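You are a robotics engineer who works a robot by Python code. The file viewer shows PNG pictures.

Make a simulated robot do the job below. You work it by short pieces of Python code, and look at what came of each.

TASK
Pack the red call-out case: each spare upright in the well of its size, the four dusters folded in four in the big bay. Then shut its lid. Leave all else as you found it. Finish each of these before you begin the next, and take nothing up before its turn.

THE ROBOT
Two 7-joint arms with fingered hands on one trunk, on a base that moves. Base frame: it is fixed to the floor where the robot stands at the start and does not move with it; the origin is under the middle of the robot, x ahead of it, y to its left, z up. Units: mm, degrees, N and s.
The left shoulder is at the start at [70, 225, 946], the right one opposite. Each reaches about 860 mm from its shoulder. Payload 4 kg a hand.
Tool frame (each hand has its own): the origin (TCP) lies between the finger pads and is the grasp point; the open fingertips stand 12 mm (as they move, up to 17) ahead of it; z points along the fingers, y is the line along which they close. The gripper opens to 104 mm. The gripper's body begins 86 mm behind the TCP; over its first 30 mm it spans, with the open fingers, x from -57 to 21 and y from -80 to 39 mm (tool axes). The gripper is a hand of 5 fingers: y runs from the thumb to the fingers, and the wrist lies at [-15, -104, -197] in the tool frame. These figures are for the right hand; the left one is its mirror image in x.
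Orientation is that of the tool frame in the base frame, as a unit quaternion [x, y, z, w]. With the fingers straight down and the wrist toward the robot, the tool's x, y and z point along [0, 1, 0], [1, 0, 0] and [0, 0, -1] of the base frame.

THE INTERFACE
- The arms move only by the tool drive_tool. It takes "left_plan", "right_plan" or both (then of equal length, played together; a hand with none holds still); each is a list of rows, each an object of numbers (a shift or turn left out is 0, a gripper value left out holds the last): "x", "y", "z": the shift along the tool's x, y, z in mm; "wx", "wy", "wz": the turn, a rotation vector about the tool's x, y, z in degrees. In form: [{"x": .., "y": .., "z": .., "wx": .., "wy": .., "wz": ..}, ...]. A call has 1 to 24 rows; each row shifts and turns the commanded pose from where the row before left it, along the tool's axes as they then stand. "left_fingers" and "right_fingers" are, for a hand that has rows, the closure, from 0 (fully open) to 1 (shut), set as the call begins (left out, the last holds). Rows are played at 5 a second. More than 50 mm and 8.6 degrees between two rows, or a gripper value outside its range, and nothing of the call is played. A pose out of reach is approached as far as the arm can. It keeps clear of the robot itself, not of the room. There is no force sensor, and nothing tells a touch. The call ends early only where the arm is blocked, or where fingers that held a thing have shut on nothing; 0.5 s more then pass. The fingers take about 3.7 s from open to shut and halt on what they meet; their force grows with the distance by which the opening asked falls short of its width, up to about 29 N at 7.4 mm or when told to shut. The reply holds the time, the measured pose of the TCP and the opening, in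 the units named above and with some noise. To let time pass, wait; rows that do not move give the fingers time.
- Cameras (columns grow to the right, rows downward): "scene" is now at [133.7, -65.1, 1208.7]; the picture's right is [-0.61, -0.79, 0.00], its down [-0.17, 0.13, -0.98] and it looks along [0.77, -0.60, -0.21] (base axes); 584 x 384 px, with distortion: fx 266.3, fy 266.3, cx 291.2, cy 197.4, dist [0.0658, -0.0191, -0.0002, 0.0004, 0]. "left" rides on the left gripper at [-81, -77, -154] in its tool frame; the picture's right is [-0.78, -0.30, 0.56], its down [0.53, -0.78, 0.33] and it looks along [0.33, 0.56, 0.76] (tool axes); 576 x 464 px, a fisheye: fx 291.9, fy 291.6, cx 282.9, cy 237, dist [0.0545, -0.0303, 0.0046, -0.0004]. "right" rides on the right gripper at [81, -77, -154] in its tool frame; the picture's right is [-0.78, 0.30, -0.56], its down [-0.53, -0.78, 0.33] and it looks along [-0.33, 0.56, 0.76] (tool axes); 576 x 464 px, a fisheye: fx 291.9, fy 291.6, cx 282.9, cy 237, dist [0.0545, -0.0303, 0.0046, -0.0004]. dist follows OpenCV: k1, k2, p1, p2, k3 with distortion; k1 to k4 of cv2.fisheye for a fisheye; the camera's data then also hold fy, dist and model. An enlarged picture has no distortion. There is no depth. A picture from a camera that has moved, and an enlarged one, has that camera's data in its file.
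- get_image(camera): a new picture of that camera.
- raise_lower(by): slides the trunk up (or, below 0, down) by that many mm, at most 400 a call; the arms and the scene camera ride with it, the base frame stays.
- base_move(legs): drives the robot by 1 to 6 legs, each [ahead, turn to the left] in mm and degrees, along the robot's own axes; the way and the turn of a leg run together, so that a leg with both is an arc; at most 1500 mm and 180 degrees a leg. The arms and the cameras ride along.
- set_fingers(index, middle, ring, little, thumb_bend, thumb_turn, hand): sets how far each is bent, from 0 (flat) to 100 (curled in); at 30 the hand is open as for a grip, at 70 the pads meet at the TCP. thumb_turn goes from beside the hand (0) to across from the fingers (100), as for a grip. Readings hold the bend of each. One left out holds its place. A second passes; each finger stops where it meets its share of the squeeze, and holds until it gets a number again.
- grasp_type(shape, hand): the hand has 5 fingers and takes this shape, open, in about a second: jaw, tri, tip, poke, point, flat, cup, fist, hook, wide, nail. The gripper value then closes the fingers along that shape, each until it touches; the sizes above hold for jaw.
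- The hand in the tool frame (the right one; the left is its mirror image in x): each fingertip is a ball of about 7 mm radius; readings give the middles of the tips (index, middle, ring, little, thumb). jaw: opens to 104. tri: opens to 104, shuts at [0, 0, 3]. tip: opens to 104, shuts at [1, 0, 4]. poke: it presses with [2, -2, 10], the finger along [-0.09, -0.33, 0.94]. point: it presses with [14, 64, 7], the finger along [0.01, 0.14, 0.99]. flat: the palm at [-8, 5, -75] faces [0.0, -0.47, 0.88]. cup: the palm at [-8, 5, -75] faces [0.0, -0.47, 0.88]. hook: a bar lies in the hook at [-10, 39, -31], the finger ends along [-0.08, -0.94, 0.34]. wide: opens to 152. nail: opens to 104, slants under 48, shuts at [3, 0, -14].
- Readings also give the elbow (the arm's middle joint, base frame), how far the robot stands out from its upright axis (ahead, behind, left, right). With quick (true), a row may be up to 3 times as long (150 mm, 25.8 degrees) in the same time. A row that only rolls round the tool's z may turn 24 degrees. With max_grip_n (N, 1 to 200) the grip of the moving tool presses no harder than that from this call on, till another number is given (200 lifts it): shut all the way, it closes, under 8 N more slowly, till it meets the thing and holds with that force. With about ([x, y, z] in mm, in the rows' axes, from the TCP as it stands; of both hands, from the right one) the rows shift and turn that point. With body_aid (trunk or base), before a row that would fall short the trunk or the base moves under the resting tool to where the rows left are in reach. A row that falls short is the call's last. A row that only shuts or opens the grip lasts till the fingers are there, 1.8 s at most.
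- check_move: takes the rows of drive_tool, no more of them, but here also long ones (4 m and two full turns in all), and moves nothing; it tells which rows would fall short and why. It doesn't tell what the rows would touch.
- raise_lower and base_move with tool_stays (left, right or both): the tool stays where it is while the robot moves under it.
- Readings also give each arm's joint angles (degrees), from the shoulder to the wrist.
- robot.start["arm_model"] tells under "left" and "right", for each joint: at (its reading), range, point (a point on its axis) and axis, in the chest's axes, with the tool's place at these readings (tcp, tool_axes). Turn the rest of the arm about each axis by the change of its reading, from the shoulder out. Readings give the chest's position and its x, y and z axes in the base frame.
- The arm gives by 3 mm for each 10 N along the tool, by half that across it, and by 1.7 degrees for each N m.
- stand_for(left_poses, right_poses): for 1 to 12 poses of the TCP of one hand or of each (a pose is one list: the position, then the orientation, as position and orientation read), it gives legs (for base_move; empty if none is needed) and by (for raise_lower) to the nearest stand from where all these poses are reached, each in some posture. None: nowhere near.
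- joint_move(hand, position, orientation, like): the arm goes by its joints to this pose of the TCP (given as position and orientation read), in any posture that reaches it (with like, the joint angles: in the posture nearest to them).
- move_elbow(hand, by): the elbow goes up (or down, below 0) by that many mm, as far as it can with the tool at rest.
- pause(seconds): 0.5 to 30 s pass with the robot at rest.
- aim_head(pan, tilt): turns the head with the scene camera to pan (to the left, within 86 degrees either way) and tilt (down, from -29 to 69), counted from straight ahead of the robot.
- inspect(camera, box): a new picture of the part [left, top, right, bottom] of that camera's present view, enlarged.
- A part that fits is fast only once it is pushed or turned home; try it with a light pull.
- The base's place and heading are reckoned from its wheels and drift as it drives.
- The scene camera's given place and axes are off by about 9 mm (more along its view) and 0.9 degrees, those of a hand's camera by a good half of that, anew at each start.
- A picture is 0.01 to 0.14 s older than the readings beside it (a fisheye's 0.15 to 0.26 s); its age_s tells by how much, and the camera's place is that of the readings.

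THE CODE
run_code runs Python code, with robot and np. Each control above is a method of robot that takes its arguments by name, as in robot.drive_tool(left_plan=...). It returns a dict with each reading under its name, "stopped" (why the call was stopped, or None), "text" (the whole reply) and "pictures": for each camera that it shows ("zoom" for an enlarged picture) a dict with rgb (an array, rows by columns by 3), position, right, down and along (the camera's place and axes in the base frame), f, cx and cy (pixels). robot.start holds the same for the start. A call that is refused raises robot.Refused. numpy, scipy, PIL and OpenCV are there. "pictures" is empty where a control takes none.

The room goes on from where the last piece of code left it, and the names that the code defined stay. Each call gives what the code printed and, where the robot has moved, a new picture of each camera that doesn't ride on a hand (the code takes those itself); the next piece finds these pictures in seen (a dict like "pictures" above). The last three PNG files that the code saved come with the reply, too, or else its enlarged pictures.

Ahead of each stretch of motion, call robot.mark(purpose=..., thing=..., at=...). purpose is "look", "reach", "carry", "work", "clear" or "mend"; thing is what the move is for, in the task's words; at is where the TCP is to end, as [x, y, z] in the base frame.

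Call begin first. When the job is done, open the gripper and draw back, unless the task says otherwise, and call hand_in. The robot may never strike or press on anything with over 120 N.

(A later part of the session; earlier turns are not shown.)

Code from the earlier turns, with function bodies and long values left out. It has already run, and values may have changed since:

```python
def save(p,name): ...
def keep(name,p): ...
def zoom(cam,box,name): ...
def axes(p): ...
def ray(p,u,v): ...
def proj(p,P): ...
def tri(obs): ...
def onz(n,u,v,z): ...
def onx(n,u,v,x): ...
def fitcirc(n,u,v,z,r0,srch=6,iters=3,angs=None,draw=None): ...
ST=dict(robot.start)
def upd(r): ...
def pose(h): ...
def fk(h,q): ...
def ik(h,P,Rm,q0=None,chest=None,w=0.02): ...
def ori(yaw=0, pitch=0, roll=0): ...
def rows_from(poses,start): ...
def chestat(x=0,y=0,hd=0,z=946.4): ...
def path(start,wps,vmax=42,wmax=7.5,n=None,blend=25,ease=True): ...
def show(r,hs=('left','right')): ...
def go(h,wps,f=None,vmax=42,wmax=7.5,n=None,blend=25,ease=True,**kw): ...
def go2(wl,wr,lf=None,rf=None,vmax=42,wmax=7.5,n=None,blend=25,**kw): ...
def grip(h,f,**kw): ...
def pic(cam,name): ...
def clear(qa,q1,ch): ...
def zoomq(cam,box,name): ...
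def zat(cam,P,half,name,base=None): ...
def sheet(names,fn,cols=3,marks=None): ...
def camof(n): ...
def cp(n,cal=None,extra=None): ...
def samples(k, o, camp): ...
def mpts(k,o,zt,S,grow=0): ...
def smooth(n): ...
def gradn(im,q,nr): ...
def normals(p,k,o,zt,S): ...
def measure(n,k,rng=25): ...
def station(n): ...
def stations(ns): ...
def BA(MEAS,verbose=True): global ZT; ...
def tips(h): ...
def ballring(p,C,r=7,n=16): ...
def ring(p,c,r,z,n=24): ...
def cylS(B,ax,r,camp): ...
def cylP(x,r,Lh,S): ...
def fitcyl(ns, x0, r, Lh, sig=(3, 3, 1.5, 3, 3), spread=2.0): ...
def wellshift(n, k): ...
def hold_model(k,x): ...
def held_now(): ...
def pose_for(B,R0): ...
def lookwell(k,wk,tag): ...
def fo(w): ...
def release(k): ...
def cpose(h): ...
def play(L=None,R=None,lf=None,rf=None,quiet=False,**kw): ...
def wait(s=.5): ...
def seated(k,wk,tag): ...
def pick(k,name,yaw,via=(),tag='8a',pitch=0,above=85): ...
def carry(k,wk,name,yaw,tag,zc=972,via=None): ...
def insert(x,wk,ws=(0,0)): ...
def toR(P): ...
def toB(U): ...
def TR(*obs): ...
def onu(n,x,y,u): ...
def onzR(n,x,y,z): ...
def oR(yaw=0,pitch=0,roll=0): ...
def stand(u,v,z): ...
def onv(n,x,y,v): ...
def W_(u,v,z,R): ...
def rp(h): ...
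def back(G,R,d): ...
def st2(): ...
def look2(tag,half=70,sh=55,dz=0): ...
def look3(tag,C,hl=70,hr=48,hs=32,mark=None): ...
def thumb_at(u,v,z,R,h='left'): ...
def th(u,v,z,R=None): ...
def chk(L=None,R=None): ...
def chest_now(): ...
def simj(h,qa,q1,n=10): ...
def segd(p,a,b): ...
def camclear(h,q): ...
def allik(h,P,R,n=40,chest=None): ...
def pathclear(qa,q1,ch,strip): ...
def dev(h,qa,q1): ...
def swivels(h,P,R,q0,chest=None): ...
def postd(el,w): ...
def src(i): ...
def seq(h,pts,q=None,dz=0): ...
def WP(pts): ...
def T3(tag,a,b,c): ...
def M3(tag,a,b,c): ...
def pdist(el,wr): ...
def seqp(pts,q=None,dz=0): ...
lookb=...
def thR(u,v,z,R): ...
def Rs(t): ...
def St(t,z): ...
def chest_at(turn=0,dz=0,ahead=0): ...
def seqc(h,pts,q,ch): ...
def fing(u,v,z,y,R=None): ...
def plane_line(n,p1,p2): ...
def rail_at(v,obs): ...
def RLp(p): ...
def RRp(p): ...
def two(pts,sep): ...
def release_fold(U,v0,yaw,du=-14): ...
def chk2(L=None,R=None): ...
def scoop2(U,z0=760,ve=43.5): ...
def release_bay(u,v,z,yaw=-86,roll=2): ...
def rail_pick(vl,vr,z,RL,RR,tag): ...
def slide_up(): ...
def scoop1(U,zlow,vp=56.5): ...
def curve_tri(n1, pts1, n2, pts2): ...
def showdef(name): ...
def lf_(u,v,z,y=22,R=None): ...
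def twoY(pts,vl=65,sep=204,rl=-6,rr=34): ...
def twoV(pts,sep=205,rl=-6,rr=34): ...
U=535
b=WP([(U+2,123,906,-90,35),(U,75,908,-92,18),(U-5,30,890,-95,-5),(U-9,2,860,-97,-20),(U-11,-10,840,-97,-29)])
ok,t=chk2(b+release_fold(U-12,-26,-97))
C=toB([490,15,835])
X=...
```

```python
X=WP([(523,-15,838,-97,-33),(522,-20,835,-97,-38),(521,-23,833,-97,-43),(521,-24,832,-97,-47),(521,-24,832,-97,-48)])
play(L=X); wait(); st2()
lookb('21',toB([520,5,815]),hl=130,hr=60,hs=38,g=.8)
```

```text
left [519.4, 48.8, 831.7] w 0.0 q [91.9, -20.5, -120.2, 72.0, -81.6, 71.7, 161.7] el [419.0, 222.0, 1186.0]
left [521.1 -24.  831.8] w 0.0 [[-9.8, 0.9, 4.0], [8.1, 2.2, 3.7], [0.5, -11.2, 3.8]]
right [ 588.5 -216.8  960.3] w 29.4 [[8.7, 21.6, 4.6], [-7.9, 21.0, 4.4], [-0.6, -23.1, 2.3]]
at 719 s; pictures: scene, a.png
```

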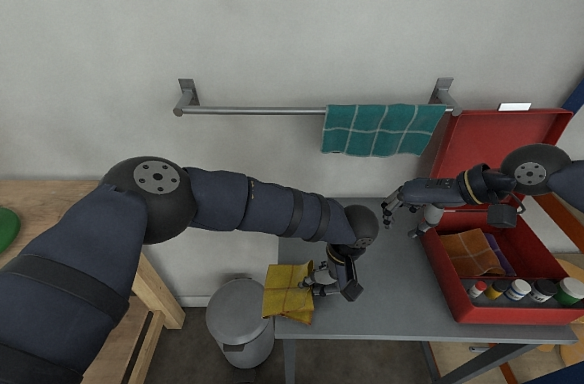

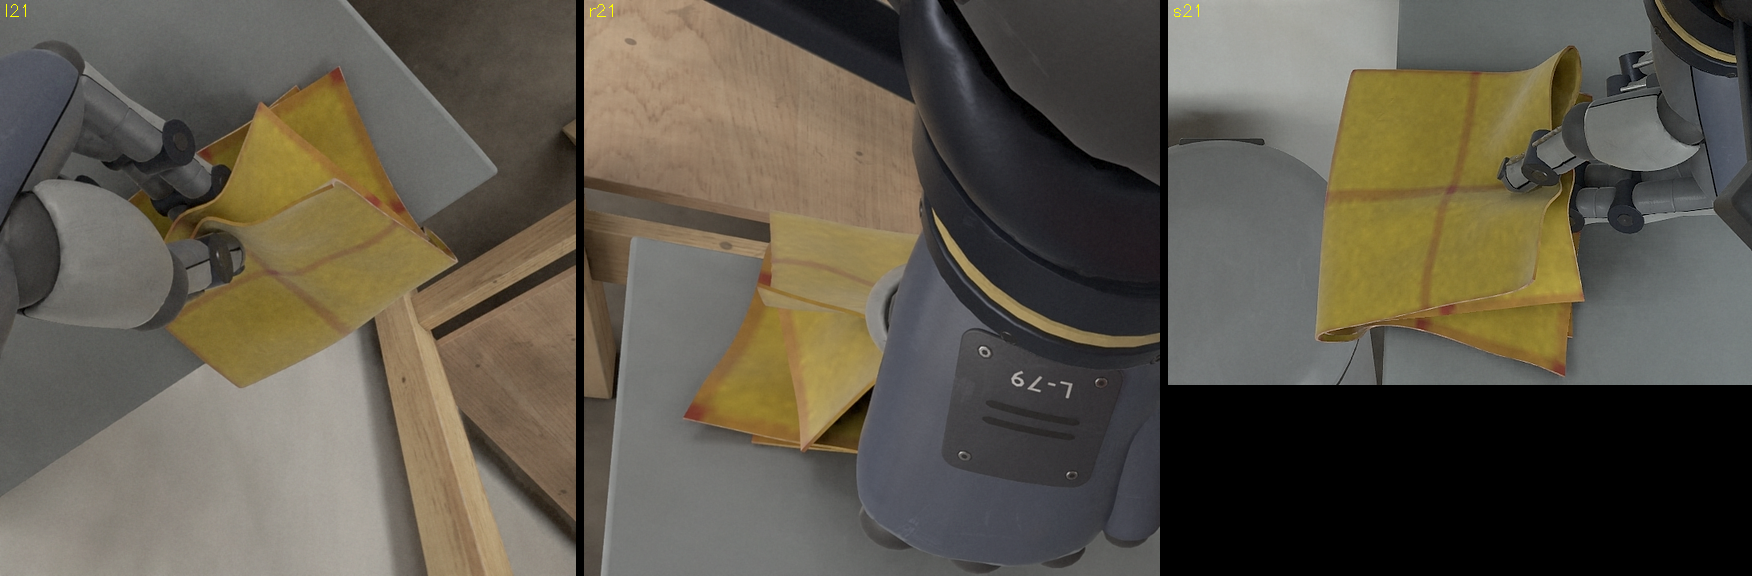

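```python
X=WP([(521+du,v,z,-97,p) for du,v,z,p in[(0,-23,832,-48),(0,-22,832,-47),(0,-23,832,-46),(-1,-26,831,-43),(-2,-31,830,-39),(-4,-39,828,-33),(-7,-49,827,-27),(-10,-60,827,-22),(-12,-70,830,-17),(-14,-77,845,-13)]])
robot.mark(purpose='clear',thing='yellow duster',at=X[-1][0].round().tolist())
play(L=X,lf=fo(30)); wait(1); st2()
lookb('22',toB([520,10,805]),hl=120,hr=60,hs=42,g=.8)
```

```text
left [512.5, -4.8, 844.4] w 30.4 q [71.2, 0.1, -91.3, 86.7, -99.2, 65.7, 156.1] el [388.9, 330.0, 1079.0]
left [506.8 -76.3 844.2] w 30.4 [[-8.9, 22.1, 4.5], [9.2, 22.5, 4.4], [-0.1, -24.2, 3.3]]
right [ 588.5 -216.7  960.4] w 29.4 [[8.7, 21.6, 4.6], [-7.9, 21.0, 4.4], [-0.6, -23.1, 2.3]]
at 722 s; pictures: scene, a.png
```

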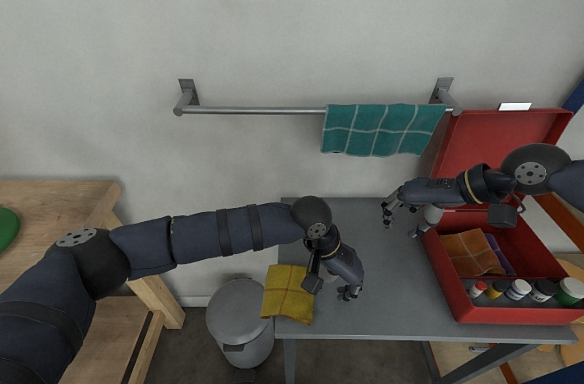

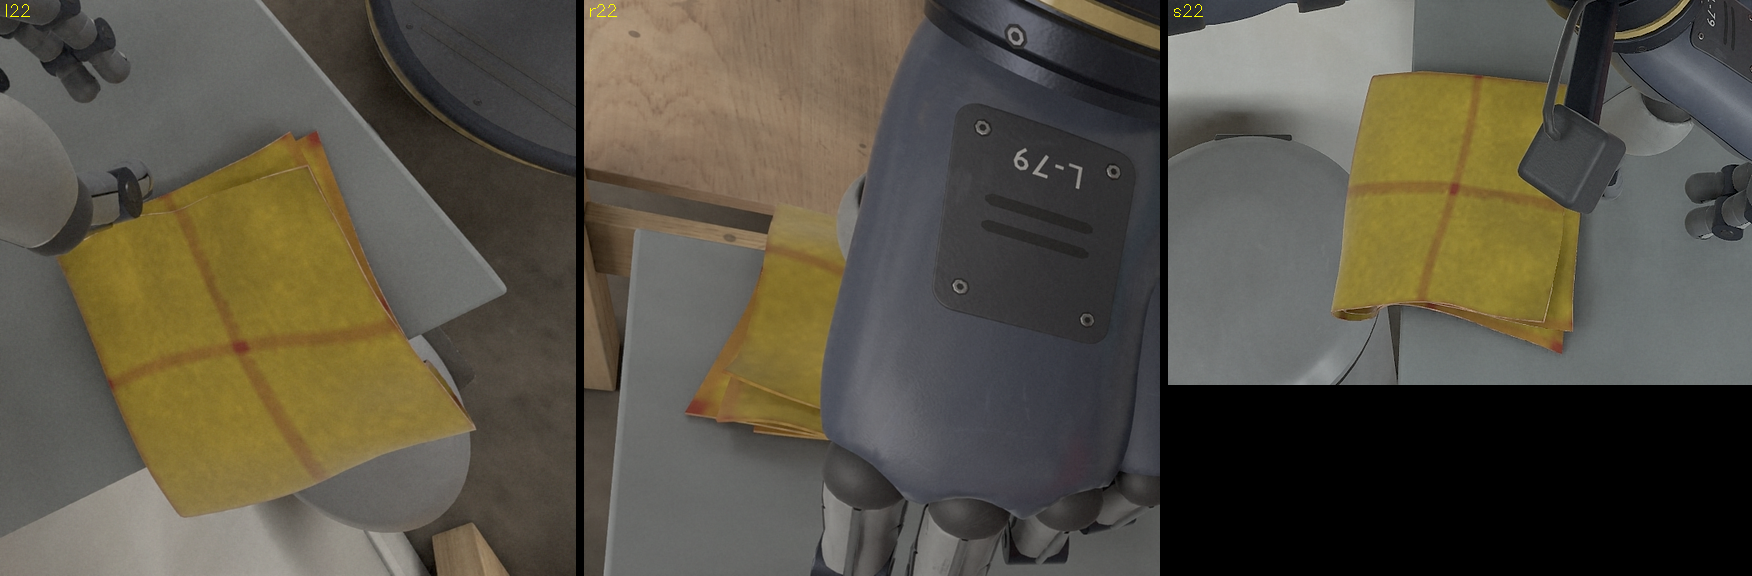

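```python
print('apex',M3('22',(475,428),None,(1333-1168,314)),M3('22',(322,478),None,(1348-1168,191)),M3('22',(183,517),None,(1372-1168,76)))
print('cross',M3('22',(240,347),None,(1454-1168,188)),'corners',M3('22',(306,166),(731-584,375),(1545-1168,320)),M3('22',(290,132),(718-584,420),(1573-1168,331)),M3('22',(317,131),(686-584,414),(1562-1168,352)))
U=530
park=(630,205,1225,-6,4,-10)
XL=path(pose('left'),WP([(515,-66,890,-95,-8),(535,110,935,-85,28),(560,190,1020,-45,25),park]),vmax=44,wmax=8)
robot.mark(purpose='clear',thing='yellow duster',at=toB(park[:3]).round().tolist())
if chk(XL):
    play(L=XL,lf=fo(48)); print(toR(np.array(ST['left_elbow'])))
    wr=WP([(570,-90,940,76,-18),(540,50,900,87,-48)])+[fing(U,110,815,37),fing(U,104,772,37),fing(U,90,762,37)]
    robot.mark(purpose='reach',thing='yellow duster',at=toB([U,54,808]).round().tolist())
    if chk(None,wr+[fing(U,56,762,37),fing(U,52,804,4)]):
        go('right',wr,f=fo(60),vmax=32,wmax=8); wait(); st2(); print(toR(tips('right')).round(1))
        lookb('23',toB([U,60,790]),hl=45,hr=90,hs=34,g=.8)
```

```text
apex ([471.0, 77.0, 787.0], [0.2, 0.2]) ([533.0, 75.0, 785.0], [0.3, 0.3]) ([596.0, 66.0, 792.0], [0.5, 0.5])
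cross ([525.0, 20.0, 805.0], [0.4, 0.4]) corners ([460.0, -23.0, 809.0], [1.1, 0.8, 0.5]) ([458.0, -36.0, 803.0], [0.6, 0.4, 0.3]) ([450.0, -31.0, 798.0], [0.9, 0.3, 0.8])
left hand would fall short: row 15, 16, 17, 18 (row 15: joint 6, 7 at its end (1 is at the shoulder); short by 39.0 mm and 8.0 degrees; another posture of the arm reaches the last pose; with body_aid the robot looks for a place from which the rows are in reach)
at 722 s; pictures: scene
```

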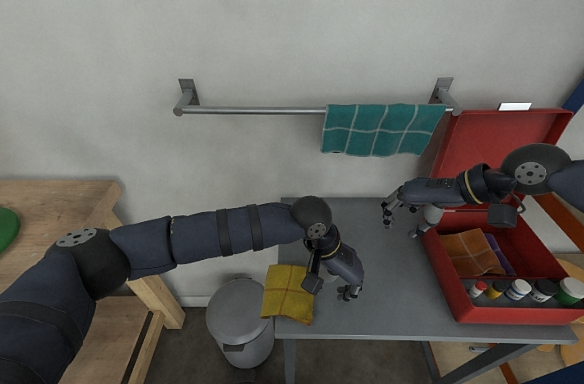

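```python
V={'a':[(522,-60,890,-94,-8),(535,110,935,-85,28),(560,190,1020,-45,25),park],
   'b':[(522,-60,890,-94,-8),(535,110,900,-88,30),(540,170,880,-60,30),(560,200,950,-25,12),park],
   'c':[(522,-60,890,-94,-8),(535,110,920,-90,40),(550,190,950,-60,50),(580,210,1050,-20,30),park],
   'd':[(522,-60,890,-94,-5),(535,100,925,-90,38),(560,185,1010,-50,35),park],
   'e':[(522,-50,900,-94,0),(535,80,930,-95,35),(560,160,1000,-70,45),(580,200,1080,-30,35),park],
   'f':[(522,-60,890,-94,-5),(540,100,930,-88,34),(570,185,1020,-45,30),park]}
for k,v in V.items():
    XL=path(pose('left'),WP(v),vmax=44,wmax=8); print(k,len(XL),chk2(XL))
```

```text
a 18 (False, 'left hand would fall short: row 15, 16, 17, 18 (row 15: joint 6, 7 at its end (1 is at the shoulder); short by 39.0 mm and 8.0 degrees; another posture of the arm reaches the last pose; with body_aid the robot looks for a place fr')
b 23 (True, 'every row is in reach\n')
c 23 (True, 'every row is in reach\n')
d 20 (False, 'left hand would fall short: row 17, 18, 19, 20 (row 17: joint 6, 7 at its end (1 is at the shoulder); short by 34.0 mm and 8.0 degrees; another posture of the arm reaches the last pose; with body_aid the robot looks for a place fr')
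e 21 (True, 'every row is in reach\n')
f 19 (True, 'every row is in reach\n')
at 722 s; pictures: scene
```

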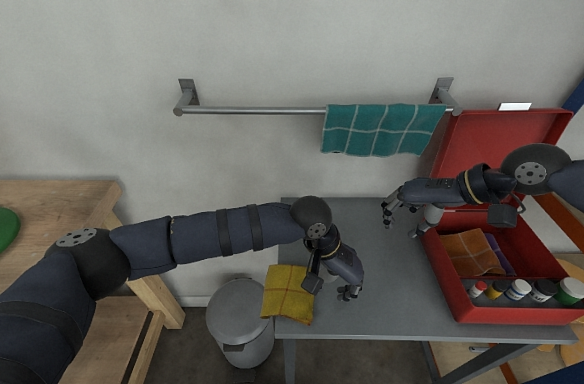

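```python
U=532
XL=path(pose('left'),WP(V['e']),vmax=44,wmax=8)
robot.mark(purpose='clear',thing='yellow duster',at=toB(park[:3]).round().tolist())
r=play(L=XL,lf=fo(48)); print(toR(np.array(ST['left_elbow'])))
if not r.get('stopped'):
    wr=WP([(570,-90,940,76,-18),(540,50,900,87,-48)])+[fing(U,112,815,37),fing(U,106,772,37),fing(U,92,762,37)]
    robot.mark(purpose='reach',thing='yellow duster',at=toB([U,54,808]).round().tolist())
    if chk(None,wr+[fing(U,56,762,37),fing(U,52,804,4)]):
        go('right',wr,f=fo(60),vmax=32,wmax=8); wait(); st2(); print(toR(tips('right')).round(1))
        lookb('23',toB([U,60,790]),hl=45,hr=90,hs=34,g=.8)
```

```text
left [597.0, 289.3, 1225.0] w 47.3 q [143.7, 34.2, -124.6, 96.1, 116.0, -48.7, 39.1] el [196.0, 464.0, 1407.0]
[ 258.67  432.21 1407.  ]
every row is in reach
right [515.7, 153.2, 797.5] w 60.3 q [66.6, -8.5, -95.4, 58.9, 67.5, -103.5, -7.1] el [498.0, -16.0, 1055.0]
left [ 631.7  203.9 1225.2] w 47.3 [[-8.8, 30.4, 4.2], [8.6, 31.1, 4.2], [0.0, -32.0, 3.1]]
right [532.2  80.1 797.8] w 60.3 [[9.1, 37.3, 4.1], [-8.4, 38.7, 4.3], [0.2, -37.7, 3.0]]
[[523.2  92.9 762.5]
 [540.7  93.3 761.2]
 [557.1 127.4 828.9]
 [569.3 131.9 832.1]
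 [532.   60.8 830.3]]
at 732 s; pictures: scene, a.png
```

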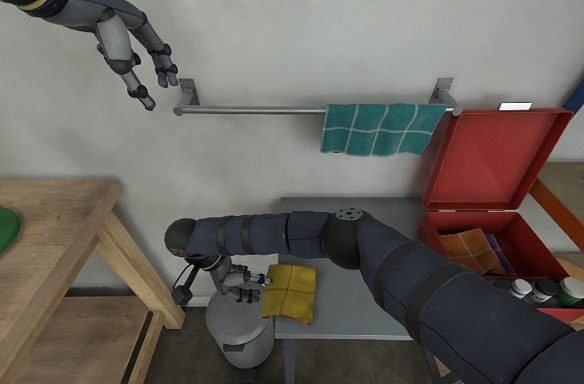

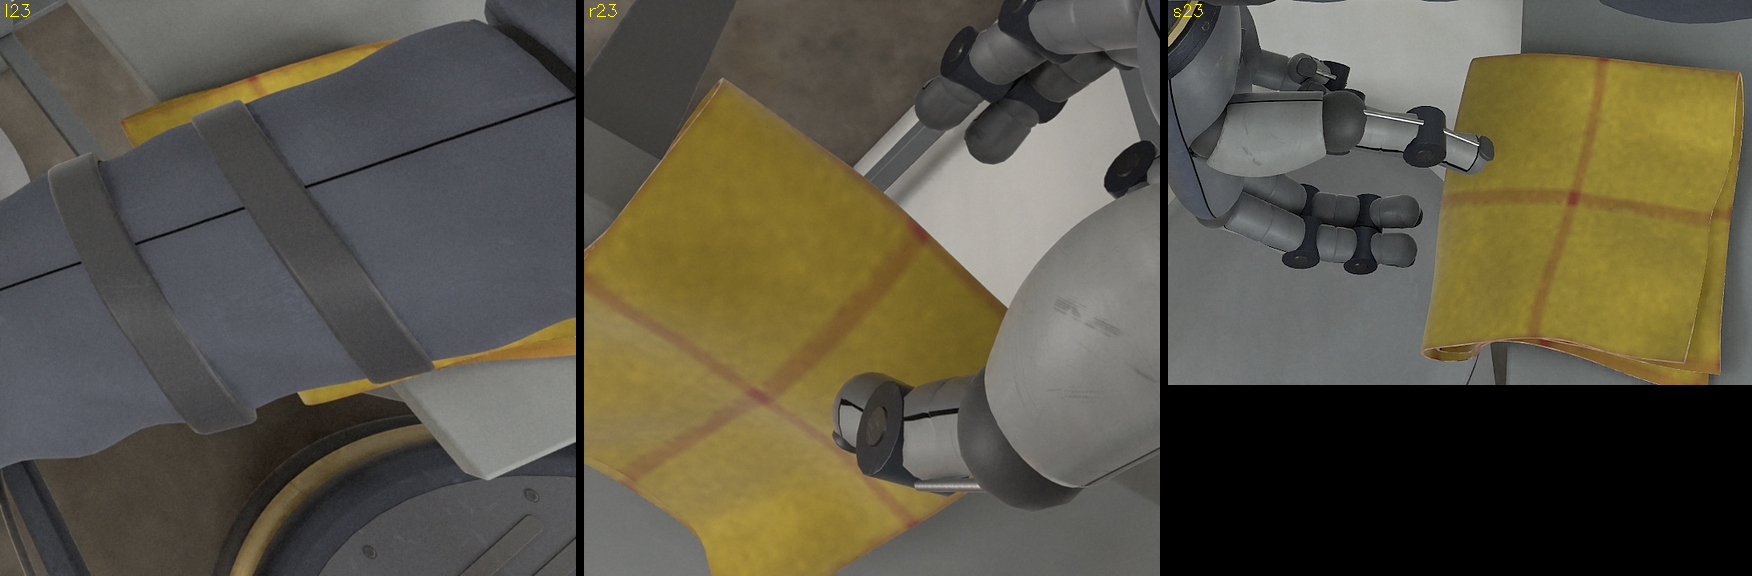

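```python
scoop2(U,z0=758)
lookb('24',toB([U,40,805]),hl=45,hr=90,hs=38,g=.8)
```

```text
right [521.0, 116.5, 802.9] w 60.3 q [67.3, -1.2, -96.0, 69.3, 68.2, -104.4, -4.2] el [519.0, -52.0, 1058.0]
right [519.4, 128.0, 807.6] w 0.0 q [67.6, -3.2, -95.6, 67.0, 68.4, -104.8, -4.8] el [514.0, -42.0, 1060.0]
left [ 631.7  204.  1225.2] w 47.3 [[-8.8, 30.4, 4.2], [8.6, 31.1, 4.2], [0.0, -32.0, 3.1]]
right [532.2  54.5 807.6] w 0.0 [[9.9, 0.6, 4.5], [-7.3, 5.0, 5.3], [-0.7, -12.4, 4.2]]
at 737 s; pictures: scene, a.png
```

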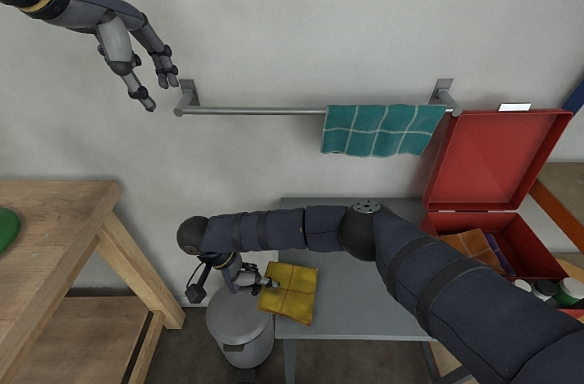

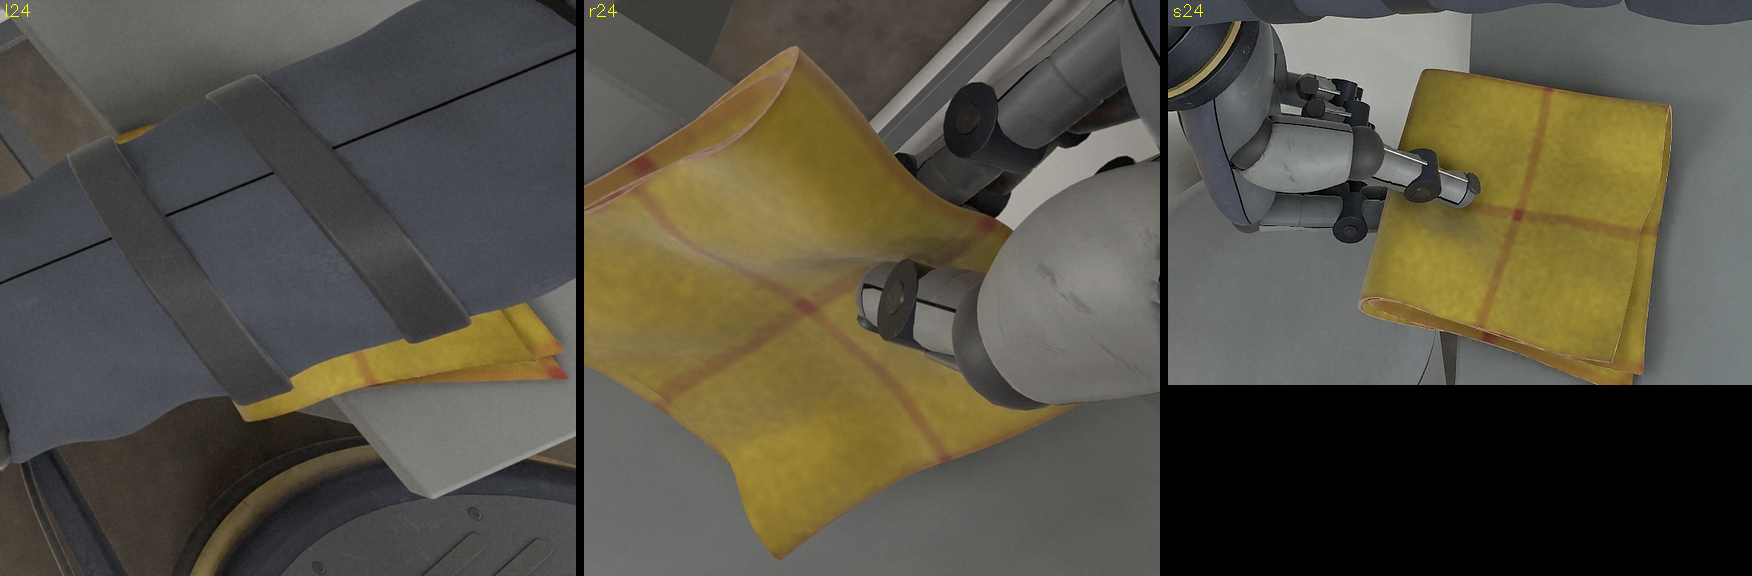

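```python
UB=611
robot.mark(purpose='carry',thing='yellow duster',at=toB([UB,-450,857]).round().tolist())
a=[(U+1,48,850,90,-54),(U+8,8,935,80,-34),(578,-130,966,0,-27),(UB-4,-268,958,-78,-26,2),(UB-1,-292,942,-84,-26,2)]
b=[(UB,-338,926,-84,-26,2),(UB,-378,896,-84,-28,2),(UB,-412,871,-84,-30,2),(UB,-447,858,-84,-29,2)]
seqp(a+b)
if chk(None,WP(a+b)):
    go('right',WP(a),vmax=30,wmax=8.2); wait(0.5); st2(); print('elbow',toR(np.array(ST['right_elbow'])).round())
    lookb('25',toB([610,-360,860]),hl=45,hr=150,hs=50,g=.75)
```

```text
[533.  48. 850.] q [  70.    6.  -89.   82.   71. -103.   -1.] e 0.0 el [ 523. -162. 1077.] wr [ 548.  146. 1050.] post 401
[540.   8. 935.] q [ 72.  26. -74. 105.  76. -98.   8.] e 0.0 el [ 528. -275. 1100.] wr [ 559.   29. 1157.] post 338
[ 578. -130.  966.] q [  68.   54.  -63.  118.   73. -100.   69.] e 0.0 el [ 459. -425. 1118.] wr [ 574. -145. 1189.] post 189
[ 607. -268.  958.] q [  63.   74.  -60.  116.   75. -102.  129.] e 0.0 el [ 379. -497. 1147.] wr [ 583. -265. 1180.] post 101
[ 610. -292.  942.] q [ 61.  77. -61. 115.  75. -99. 131.] e 0.0 el [ 366. -505. 1150.] wr [ 587. -287. 1164.] post 95
[ 611. -338.  926.] q [ 58.  82. -62. 112.  75. -92. 125.] e 0.0 el [ 339. -518. 1162.] wr [ 588. -333. 1148.] post 92
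[ 611. -378.  896.] q [ 55.  86. -65. 107.  76. -83. 118.] e 0.0 el [ 319. -526. 1171.] wr [ 588. -381. 1118.] post 95
[ 611. -412.  871.] q [ 52.  88. -68. 101.  78. -75. 111.] e 0.0 el [ 309. -529. 1176.] wr [ 589. -422. 1093.] post 91
[ 611. -447.  858.] q [ 50.  89. -69.  96.  79. -72. 106.] e 0.0 el [ 304. -531. 1179.] wr [ 589. -454. 1080.] post 86
every row is in reach
right [644.5, -203.7, 942.1] w 0.0 q [66.0, 77.0, -66.8, 114.8, 75.6, -97.9, 131.7] el [433.0, -450.0, 1156.0]
left [ 631.8  203.6 1225.2] w 47.3 [[-8.8, 30.4, 4.2], [8.6, 31.1, 4.2], [0.0, -32.0, 3.1]]
right [ 610.2 -291.6  942.6] w 0.0 [[9.9, 0.6, 4.5], [-7.2, 3.5, 4.6], [-0.7, -12.4, 4.2]]
elbow [ 366. -505. 1156.]
at 745 s; pictures: scene, a.png
```

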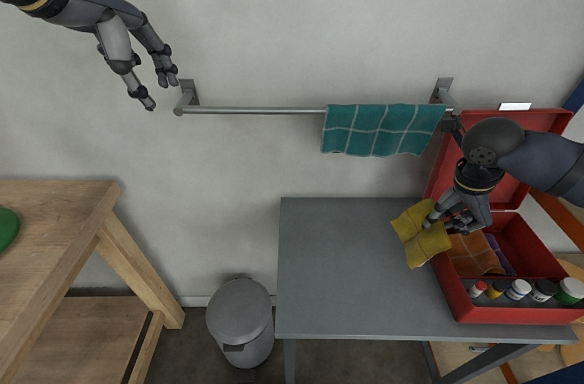

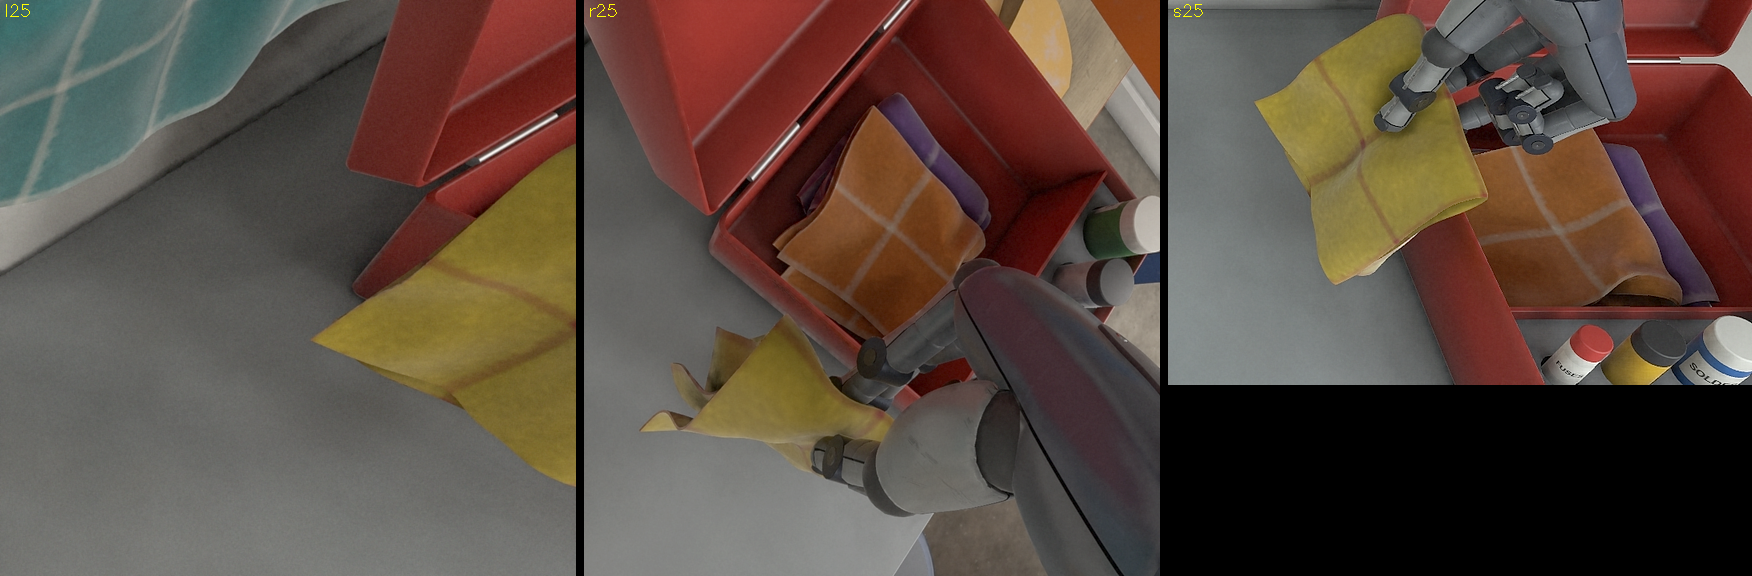

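```python
print('far corner',M3('25',(312,341),(640-584,431),(1255-1168,101)),'apex far',M3('25',None,(788-584,316),(1412-1168,14)))
print('near',onv('s25',1337-1168,284,-262),onv('s25',1337-1168,284,-280),onv('s25',1487-1168,200,-305))
print('orange cross',M3('25',None,(891-584,229),(1557-1168,227)),'orange apex mid',M3('25',None,(930-584,172),(1639-1168,213)),'purple apex',M3('25',None,(940-584,148),(1657-1168,205)),'orange c1 corner',M3('25',None,(985-584,243),(1679-1168,292)))
print('rim corner',M3('25',(429,196),(718-584,228),None),'div',onzR('s25',1510-1168,313,877))
```

```text
far corner ([668.0, -232.0, 882.0], [1.2, 1.3, 0.6]) apex far ([664.0, -305.0, 965.0], [3.4, 3.4])
near [ 557.5 -262.   847.8] [ 578.5 -280.   811.3] [ 548.9 -305.   947. ]
orange cross ([617.0, -432.0, 817.0], [0.5, 0.5]) orange apex mid ([622.0, -482.0, 826.0], [1.0, 1.0]) purple apex ([628.0, -499.0, 827.0], [1.0, 1.0]) orange c1 corner ([559.0, -467.0, 838.0], [0.8, 0.8])
rim corner ([703.0, -334.0, 881.0], [1.1, 1.1]) div [ 523.5 -336.4  877. ]
at 745 s; pictures: none, as the robot has not moved
```

```python
UB=615
b=[(UB,-338,926,-84,-26,2),(UB,-378,896,-84,-28,2),(UB,-412,871,-84,-30,2),(UB,-447,858,-84,-29,2)]
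go('right',WP(b),vmax=16); wait(0.5); st2(); print('elbow',toR(np.array(ST['right_elbow'])).round())
lookb('26',toB([612,-410,835]),hl=30)
```

```text
right [670.0, -357.6, 857.7] w 0.0 q [53.7, 89.0, -71.7, 95.5, 79.3, -72.4, 105.5] el [378.0, -483.0, 1176.0]
left [ 631.7  203.6 1225.3] w 47.3 [[-8.8, 30.4, 4.2], [8.6, 31.1, 4.2], [0.0, -32.0, 3.1]]
right [ 613.9 -447.1  858. ] w 0.0 [[9.9, 0.6, 4.5], [-7.2, 3.5, 4.6], [-0.7, -12.4, 4.2]]
elbow [ 307. -531. 1176.]
at 749 s; pictures: scene, a.png
```

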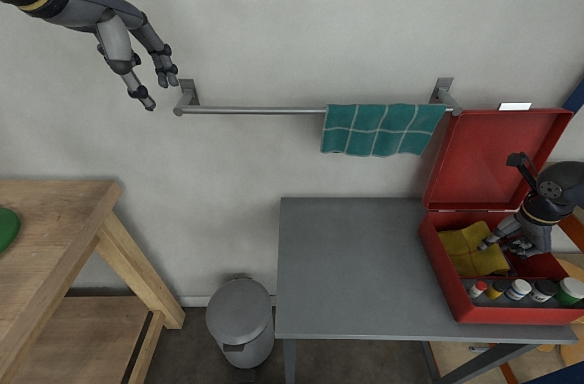

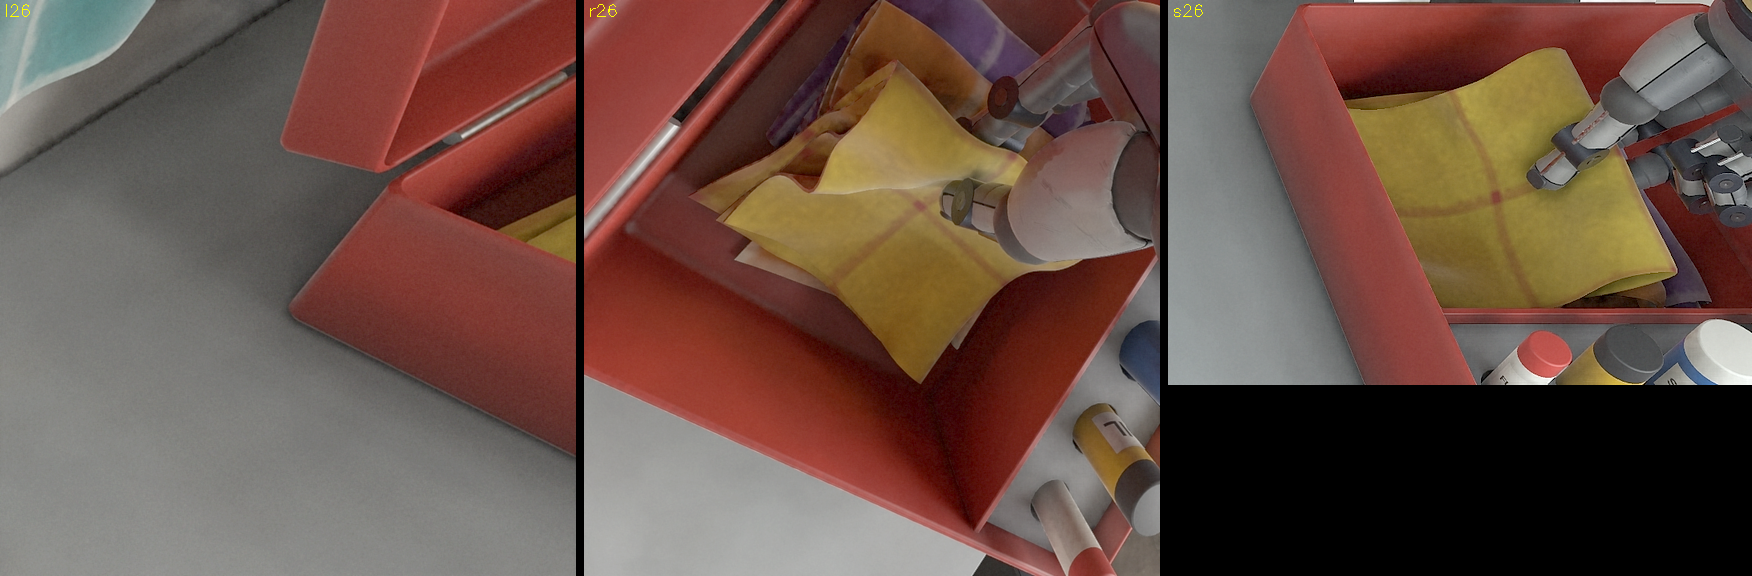

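```python
play(R=WP([(615,-451,856,-84,-29,2),(615,-454,854,-84,-29,2)]))
Y=release_bay(615,-454,854,yaw=-84)
robot.mark(purpose='clear',thing='yellow duster',at=Y[-1][0].round().tolist())
if chk(None,Y):
    play(R=Y,rf=fo(24)); wait(0.8); st2()
    lookb('27',toB([612,-415,828]),hl=30,hr=105)
```

```text
right [672.6, -363.4, 854.0] w 0.0 q [53.2, 89.0, -71.9, 94.7, 78.7, -71.2, 105.1] el [378.0, -483.0, 1176.0]
every row is in reach
right [675.8, -386.3, 922.2] w 25.5 q [57.3, 91.8, -65.7, 99.7, 72.3, -84.2, 106.9] el [366.0, -488.0, 1189.0]
left [ 631.7  203.6 1225.3] w 47.3 [[-8.8, 30.4, 4.2], [8.6, 31.1, 4.2], [0.0, -32.0, 3.1]]
right [ 615.5 -476.5  921.9] w 25.5 [[8.2, 19.2, 4.3], [-7.4, 19.7, 3.6], [-0.4, -21.1, 2.8]]
at 753 s; pictures: scene, a.png
```

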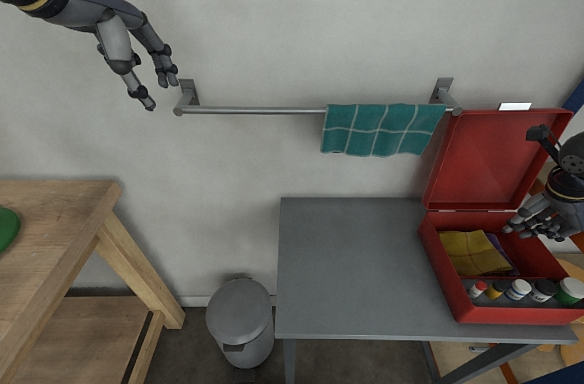

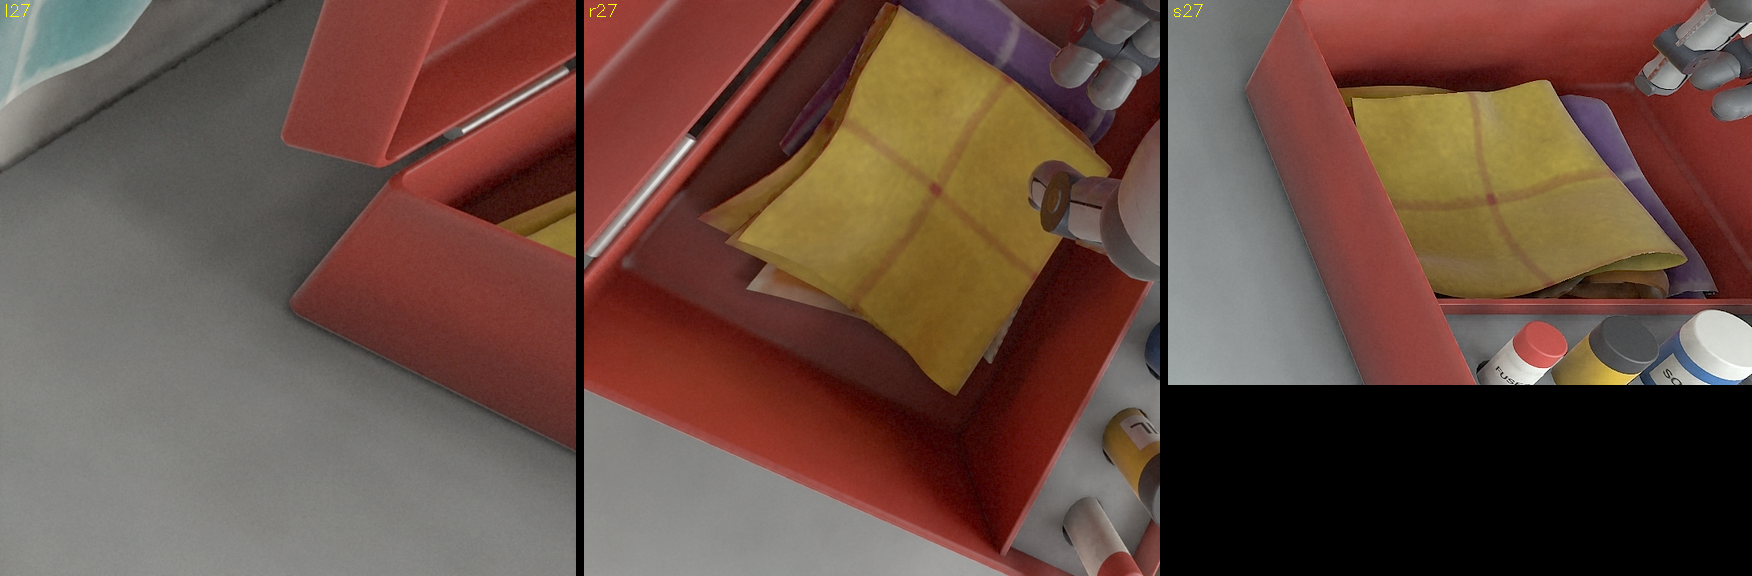

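```python
print('cross',M3('27',None,(936-584,189),(1491-1168,199)),'apex mid',M3('27',None,(1003-584,80),(1612-1168,171)),'apex far',M3('27',None,(897-584,5),(1548-1168,81)),'apex near',M3('27',None,(1112-584,168),(1687-1168,259)))
C=toB([755,-180,1080])
zat('scene',C,50,'sa'); zat('left',C,60,'la')
mk={n:[proj(cp(n),[toB([759.3,v,1128]) for v in range(-320,0,10)])] for n in('sa','la')}
sheet(['la','sa'],'a.png',2,mk)
print(toR(cp('la')['position']),toR(cp('sa')['position']))
```

```text
cross ([616.0, -428.0, 819.0], [0.4, 0.4]) apex mid ([624.0, -485.0, 834.0], [1.0, 1.0]) apex far ([683.0, -483.0, 832.0], [0.1, 0.1]) apex near ([562.0, -480.0, 852.0], [0.2, 0.2])
[ 539.87  156.49 1388.65] [ 241.41    7.8  1395.46]
at 753 s; pictures: a.png
```

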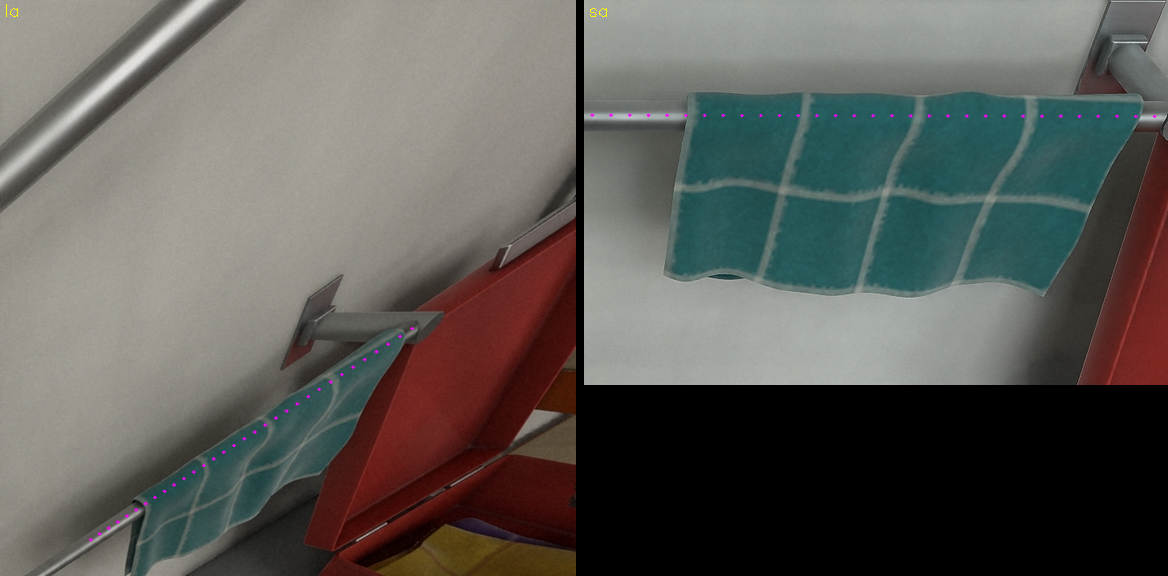

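```python
print('ends',onu('sa',688-584,100,757),onu('sa',1141-584,100,757))
print('front hem',TR(('la',186,556),('sa',762-584,280)),TR(('la',234,526),('sa',860-584,292)),TR(('la',275,492),('sa',958-584,285)),TR(('la',320,474),('sa',1046-584,296)))
print('stripe',TR(('la',197,506),('sa',783-584,190)),TR(('la',243,477),('sa',887-584,193)),TR(('la',302,446),('sa',992-584,198)))
zat('left',toB([757,-62,1070]),30,'lb');zat('scene',toB([757,-90,1070]),24,'sb');zat('right',toB([757,-200,1070]),120,'rb');sheet(['lb','sb','rb'],'a.png',3)
```

```text
ends [ 757.   -60.3 1137.5] [ 757.  -298.  1138.1]
front hem (array([ 734.4, -110.5, 1038.9]), [0.3, 0.3]) (array([ 737.1, -171. , 1031.1]), [2.9, 2.9]) (array([ 748.7, -232.3, 1027.7]), [2.6, 2.6]) (array([ 744.2, -283.6, 1020.3]), [0.3, 0.3])
stripe (array([ 743.9, -116.8, 1094.4]), [2.6, 2.6]) (array([ 750.6, -175.6, 1086.8]), [0.6, 0.6]) (array([ 745.9, -232.1, 1085.3]), [0.8, 0.8])
at 753 s; pictures: a.png
```

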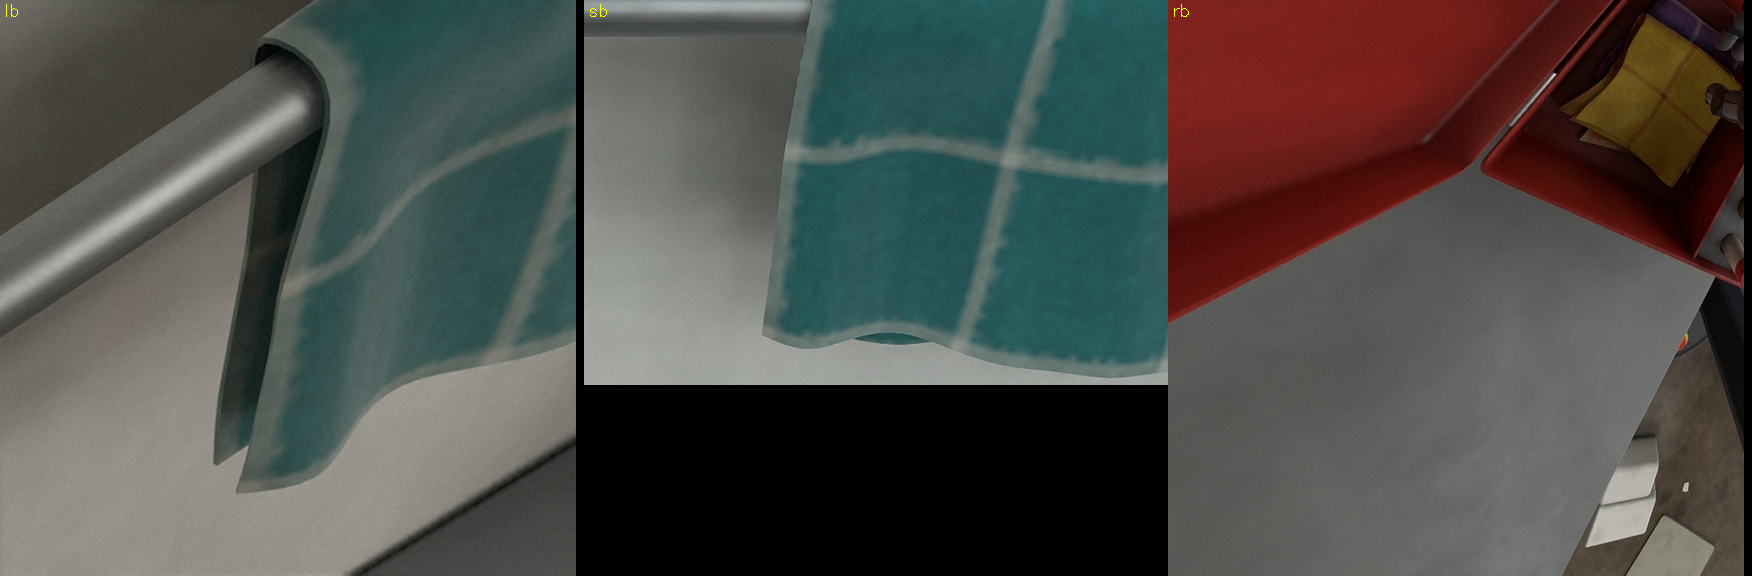

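```python
RR=oR(6,0,10);RL=oR(-6,0,-10)
GR=toB([759.3,-275,1125]);GL=toB([759.3,-83,1125])
SEP=197
car=[(752,-179,1228,0),(718,-177,1256,2),(675,-160,1225,6),(650,-90,1050,10),(650,-42,925,12),(648,-42,899,13)]
lay=[(617,-42,890,15),(584,-42,872,19),(554,-42,848,23),(527,-42,830,27),(512,-42,823,29)]
cl,cr=two(car+lay,SEP)
wr=WP([(606,-400,990,-55,-20,4),(620,-300,1130,-15,-6,8)])+[W_(680,-275,1205,RR)]
wl=[W_(660,60,1215,oR(-6,2,-10)),W_(680,-83,1205,RL)]
q=seqc('right',wr+[back(GR,RR,62),back(GR,RR,3)]+cr,np.array(ST['right_joint angles']),chest_at())
q=seqc('left',wl+[back(GL,RL,62),back(GL,RL,3)]+cl,np.array(ST['left_joint angles']),chest_at())
XR=path(pose('right'),wr,vmax=44,wmax=8.2); XL=path(pose('left'),wl,n=len(XR)); print(len(XR))
print(chk2(XL+[back(GL,RL,62),back(GL,RL,3)],XR+[back(GR,RR,62),back(GR,RR,3)]))
print(chk2([wl[-1],back(GL,RL,62),back(GL,RL,3)]+cl,wr[1:2]+[back(GR,RR,62),back(GR,RR,3)]+cr))
for U_ in(540,550,560): seq('left',[th(U_,53,742),th(U_,43,752)],[40,10,-75,30,-6,95,49])
```

```text
[ 606. -400.  990.] q [ 63.  93. -60. 112.  76. -87.  87.] e 0.0 el [ 288. -535. 1195.] wr [ 563. -392. 1209.] post 100
[ 620. -300. 1130.] q [ 78.  83. -48. 118.  79. -96.  60.] e 0.0 el [ 339. -520. 1188.] wr [ 528. -321. 1333.] post 91
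[ 680. -275. 1205.] q [ 87.  70. -46. 101.  82. -95.  36.] e 0.0 el [ 402. -486. 1193.] wr [ 581. -335. 1397.] post 114
[ 760. -286. 1186.] q [ 87.  62. -49.  84.  76. -90.  26.] e 0.0 el [ 440. -456. 1190.] wr [ 662. -345. 1378.] post 153
[ 759. -276. 1128.] q [ 79.  65. -51.  90.  76. -82.  29.] e 0.0 el [ 424. -469. 1169.] wr [ 661. -335. 1320.] post 135
[ 752. -278. 1228.] q [ 93.  59. -50.  81.  76. -96.  26.] e 0.0 el [ 451. -444. 1210.] wr [ 653. -337. 1420.] post 168
[ 718. -275. 1256.] q [ 96.  61. -48.  88.  77. -99.  30.] e 0.0 el [ 439. -455. 1216.] wr [ 612. -335. 1444.] post 153
[ 675. -258. 1225.] q [ 89.  71. -47. 106.  80. -93.  40.] e 0.0 el [ 398. -488. 1198.] wr [ 556. -318. 1405.] post 111
[ 650. -188. 1050.] q [ 68.  78. -58. 130.  57. -68.  65.] e 0.0 el [ 360. -509. 1164.] wr [ 518. -248. 1221.] post 92
[ 650. -140.  925.] q [ 52.  69. -67. 129.  27. -63.  80.] e 0.0 el [ 388. -484. 1107.] wr [ 512. -200. 1091.] post 114
[ 648. -140.  899.] q [ 48.  68. -68. 128.  20. -61.  84.] e 0.0 el [ 384. -483. 1097.] wr [ 507. -200. 1062.] post 115
[ 617. -140.  890.] q [ 43.  70. -70. 133.  11. -63.  90.] e 0.0 el [ 371. -490. 1095.] wr [ 470. -199. 1048.] post 109
[ 584. -140.  872.] q [ 36.  70. -72. 138.  -5. -65.  98.] e 0.0 el [ 357. -494. 1085.] wr [ 426. -199. 1020.] post 108
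[ 554. -140.  848.] q [ 28.  69. -76. 138. -21. -69. 105.] e 0.0 el [ 344. -494. 1068.] wr [ 386. -198.  984.] post 112
[ 527. -140.  830.] q [ 21.  67. -80. 138. -36. -73. 110.] e 0.0 el [ 332. -491. 1050.] wr [ 349. -196.  954.] post 119
[ 512. -140.  823.] q [ 18.  66. -82. 137. -43. -75. 112.] e 0.0 el [ 325. -489. 1042.] wr [ 330. -196.  940.] post 124
[ 660.   60. 1215.] q [ 140.   12. -121.   86.  118.  -47.   51.] e 0.0 el [ 322.  324. 1430.] wr [ 554.  120. 1403.] post 
[ 680.  -83. 1205.] q [ 135.  -10. -117.   64.  122.  -53.   54.] e 0.0 el [ 367.  201. 1406.] wr [ 581.  -23. 1397.] post 
[ 760.  -72. 1186.] q [ 121.  -19. -117.   36.  123.  -59.   38.] e 0.0 el [ 409.  163. 1337.] wr [ 662.  -13. 1378.] post 
[ 759.  -82. 1128.] q [ 119.  -18. -121.   44.  120.  -51.   44.] e 0.0 el [ 416.  168. 1325.] wr [ 661.  -23. 1320.] post 
[ 752.  -80. 1228.] q [ 123.  -22. -115.   27.  125.  -65.   34.] e 0.0 el [ 400.  142. 1342.] wr [ 653.  -21. 1420.] post 
[ 718.  -78. 1256.] q [ 132.  -15. -114.   45.  125.  -61.   43.] e 0.0 el [ 378.  177. 1389.] wr [ 612.  -19. 1444.] post 
[ 675.  -61. 1225.] q [ 141.   -6. -119.   73.  118.  -47.   60.] e 0.0 el [ 343.  222. 1432.] wr [ 556.   -2. 1405.] post 
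[ 650.    9. 1050.] q [ 124.    8. -121.  103.   64.  -42.  102.] e 0.0 el [ 388.  312. 1362.] wr [ 518.   68. 1221.] post 
[650.  56. 925.] q [ 105.   15. -125.  106.   33.  -46.  114.] e 0.0 el [ 416.  358. 1260.] wr [ 512.  116. 1091.] post 
[648.  57. 899.] q [ 101.   14. -126.  105.   27.  -48.  117.] e 0.0 el [ 421.  358. 1236.] wr [ 507.  116. 1063.] post 
[617.  56. 890.] q [  98.   16. -126.  112.   20.  -55.  121.] e 0.0 el [ 419.  368. 1222.] wr [ 470.  115. 1048.] post 
[584.  56. 872.] q [  93.   17. -127.  118.    9.  -65.  126.] e 0.0 el [ 419.  372. 1193.] wr [ 426.  115. 1020.] post 
[554.  56. 848.] q [  87.   16. -130.  121.   -1.  -74.  130.] e 0.0 el [ 419.  369. 1158.] wr [386. 114. 984.] post 
[527.  56. 830.] q [  82.   15. -133.  122.  -10.  -83.  133.] e 0.0 el [ 417.  362. 1125.] wr [349. 112. 954.] post 
[512.  56. 823.] q [  79.   14. -135.  123.  -14.  -88.  134.] e 0.0 el [ 416.  358. 1109.] wr [330. 112. 940.] post 
13
(True, 'every row is in reach\n')
(False, "left hand would fall short: row 4 (row 4: the arm would meet the robot's body; short by 14.0 mm and 0.0 degrees; another posture of the arm reaches the last pose; with body_aid the robot looks for a place from which the rows are i")
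[540.  46. 783.] q [ 40.   8. -75.  28.  -6.  95.  49.] e 0.0 el [326. 299. 937.] wr [555. 262. 729.]
[540.  36. 793.] q [ 40.  10. -75.  35.  -6.  91.  49.] e 0.0 el [322. 310. 936.] wr [555. 252. 739.]
[550.  46. 783.] q [ 42.   4. -75.  20.  -6.  99.  49.] e 0.0 el [339. 278. 942.] wr [565. 262. 729.]
[550.  36. 793.] q [ 41.   7. -75.  29.  -6.  93.  50.] e 0.0 el [332. 296. 940.] wr [565. 252. 739.]
[560.  46. 783.] q [ 44.  -2. -75.   7.  -6. 105.  48.] e 1.9 el [354. 246. 952.] wr [573. 263. 732.]
[560.  36. 793.] q [ 43.   3. -75.  21.  -6.  97.  50.] e 0.0 el [344. 275. 946.] wr [575. 252. 739.]
at 753 s; pictures: scene
```

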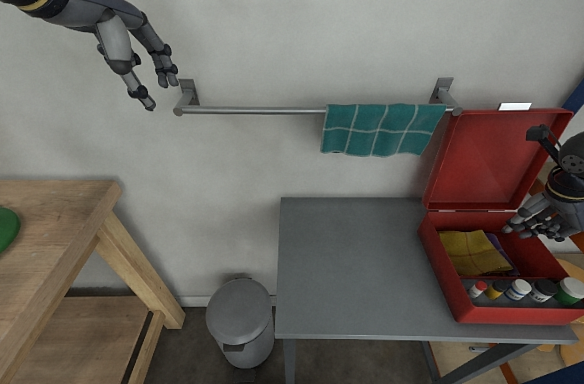

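```python
for car in ([(752,-160,1215,0),(720,-135,1254,2),(675,-105,1225,6),(650,-60,1050,10),(646,-42,925,12),(644,-42,899,13)],
            [(750,-170,1215,0),(715,-160,1254,2),(672,-125,1225,6),(650,-60,1050,10),(646,-42,925,12),(644,-42,899,13)]):
    lay=[(613,-42,890,15),(580,-42,872,19),(550,-42,848,23),(523,-42,830,27),(508,-42,823,29)]
    cl,cr=two(car+lay,SEP)
    print(chk2([wl[0],wl[-1],back(GL,RL,62),back(GL,RL,3),back(GL,RL,41)]+cl,wr[1:]+[back(GR,RR,62),back(GR,RR,3),back(GR,RR,41)]+cr))
```

```text
(True, 'every row is in reach\n')
(True, 'every row is in reach\n')
at 753 s; pictures: scene
```

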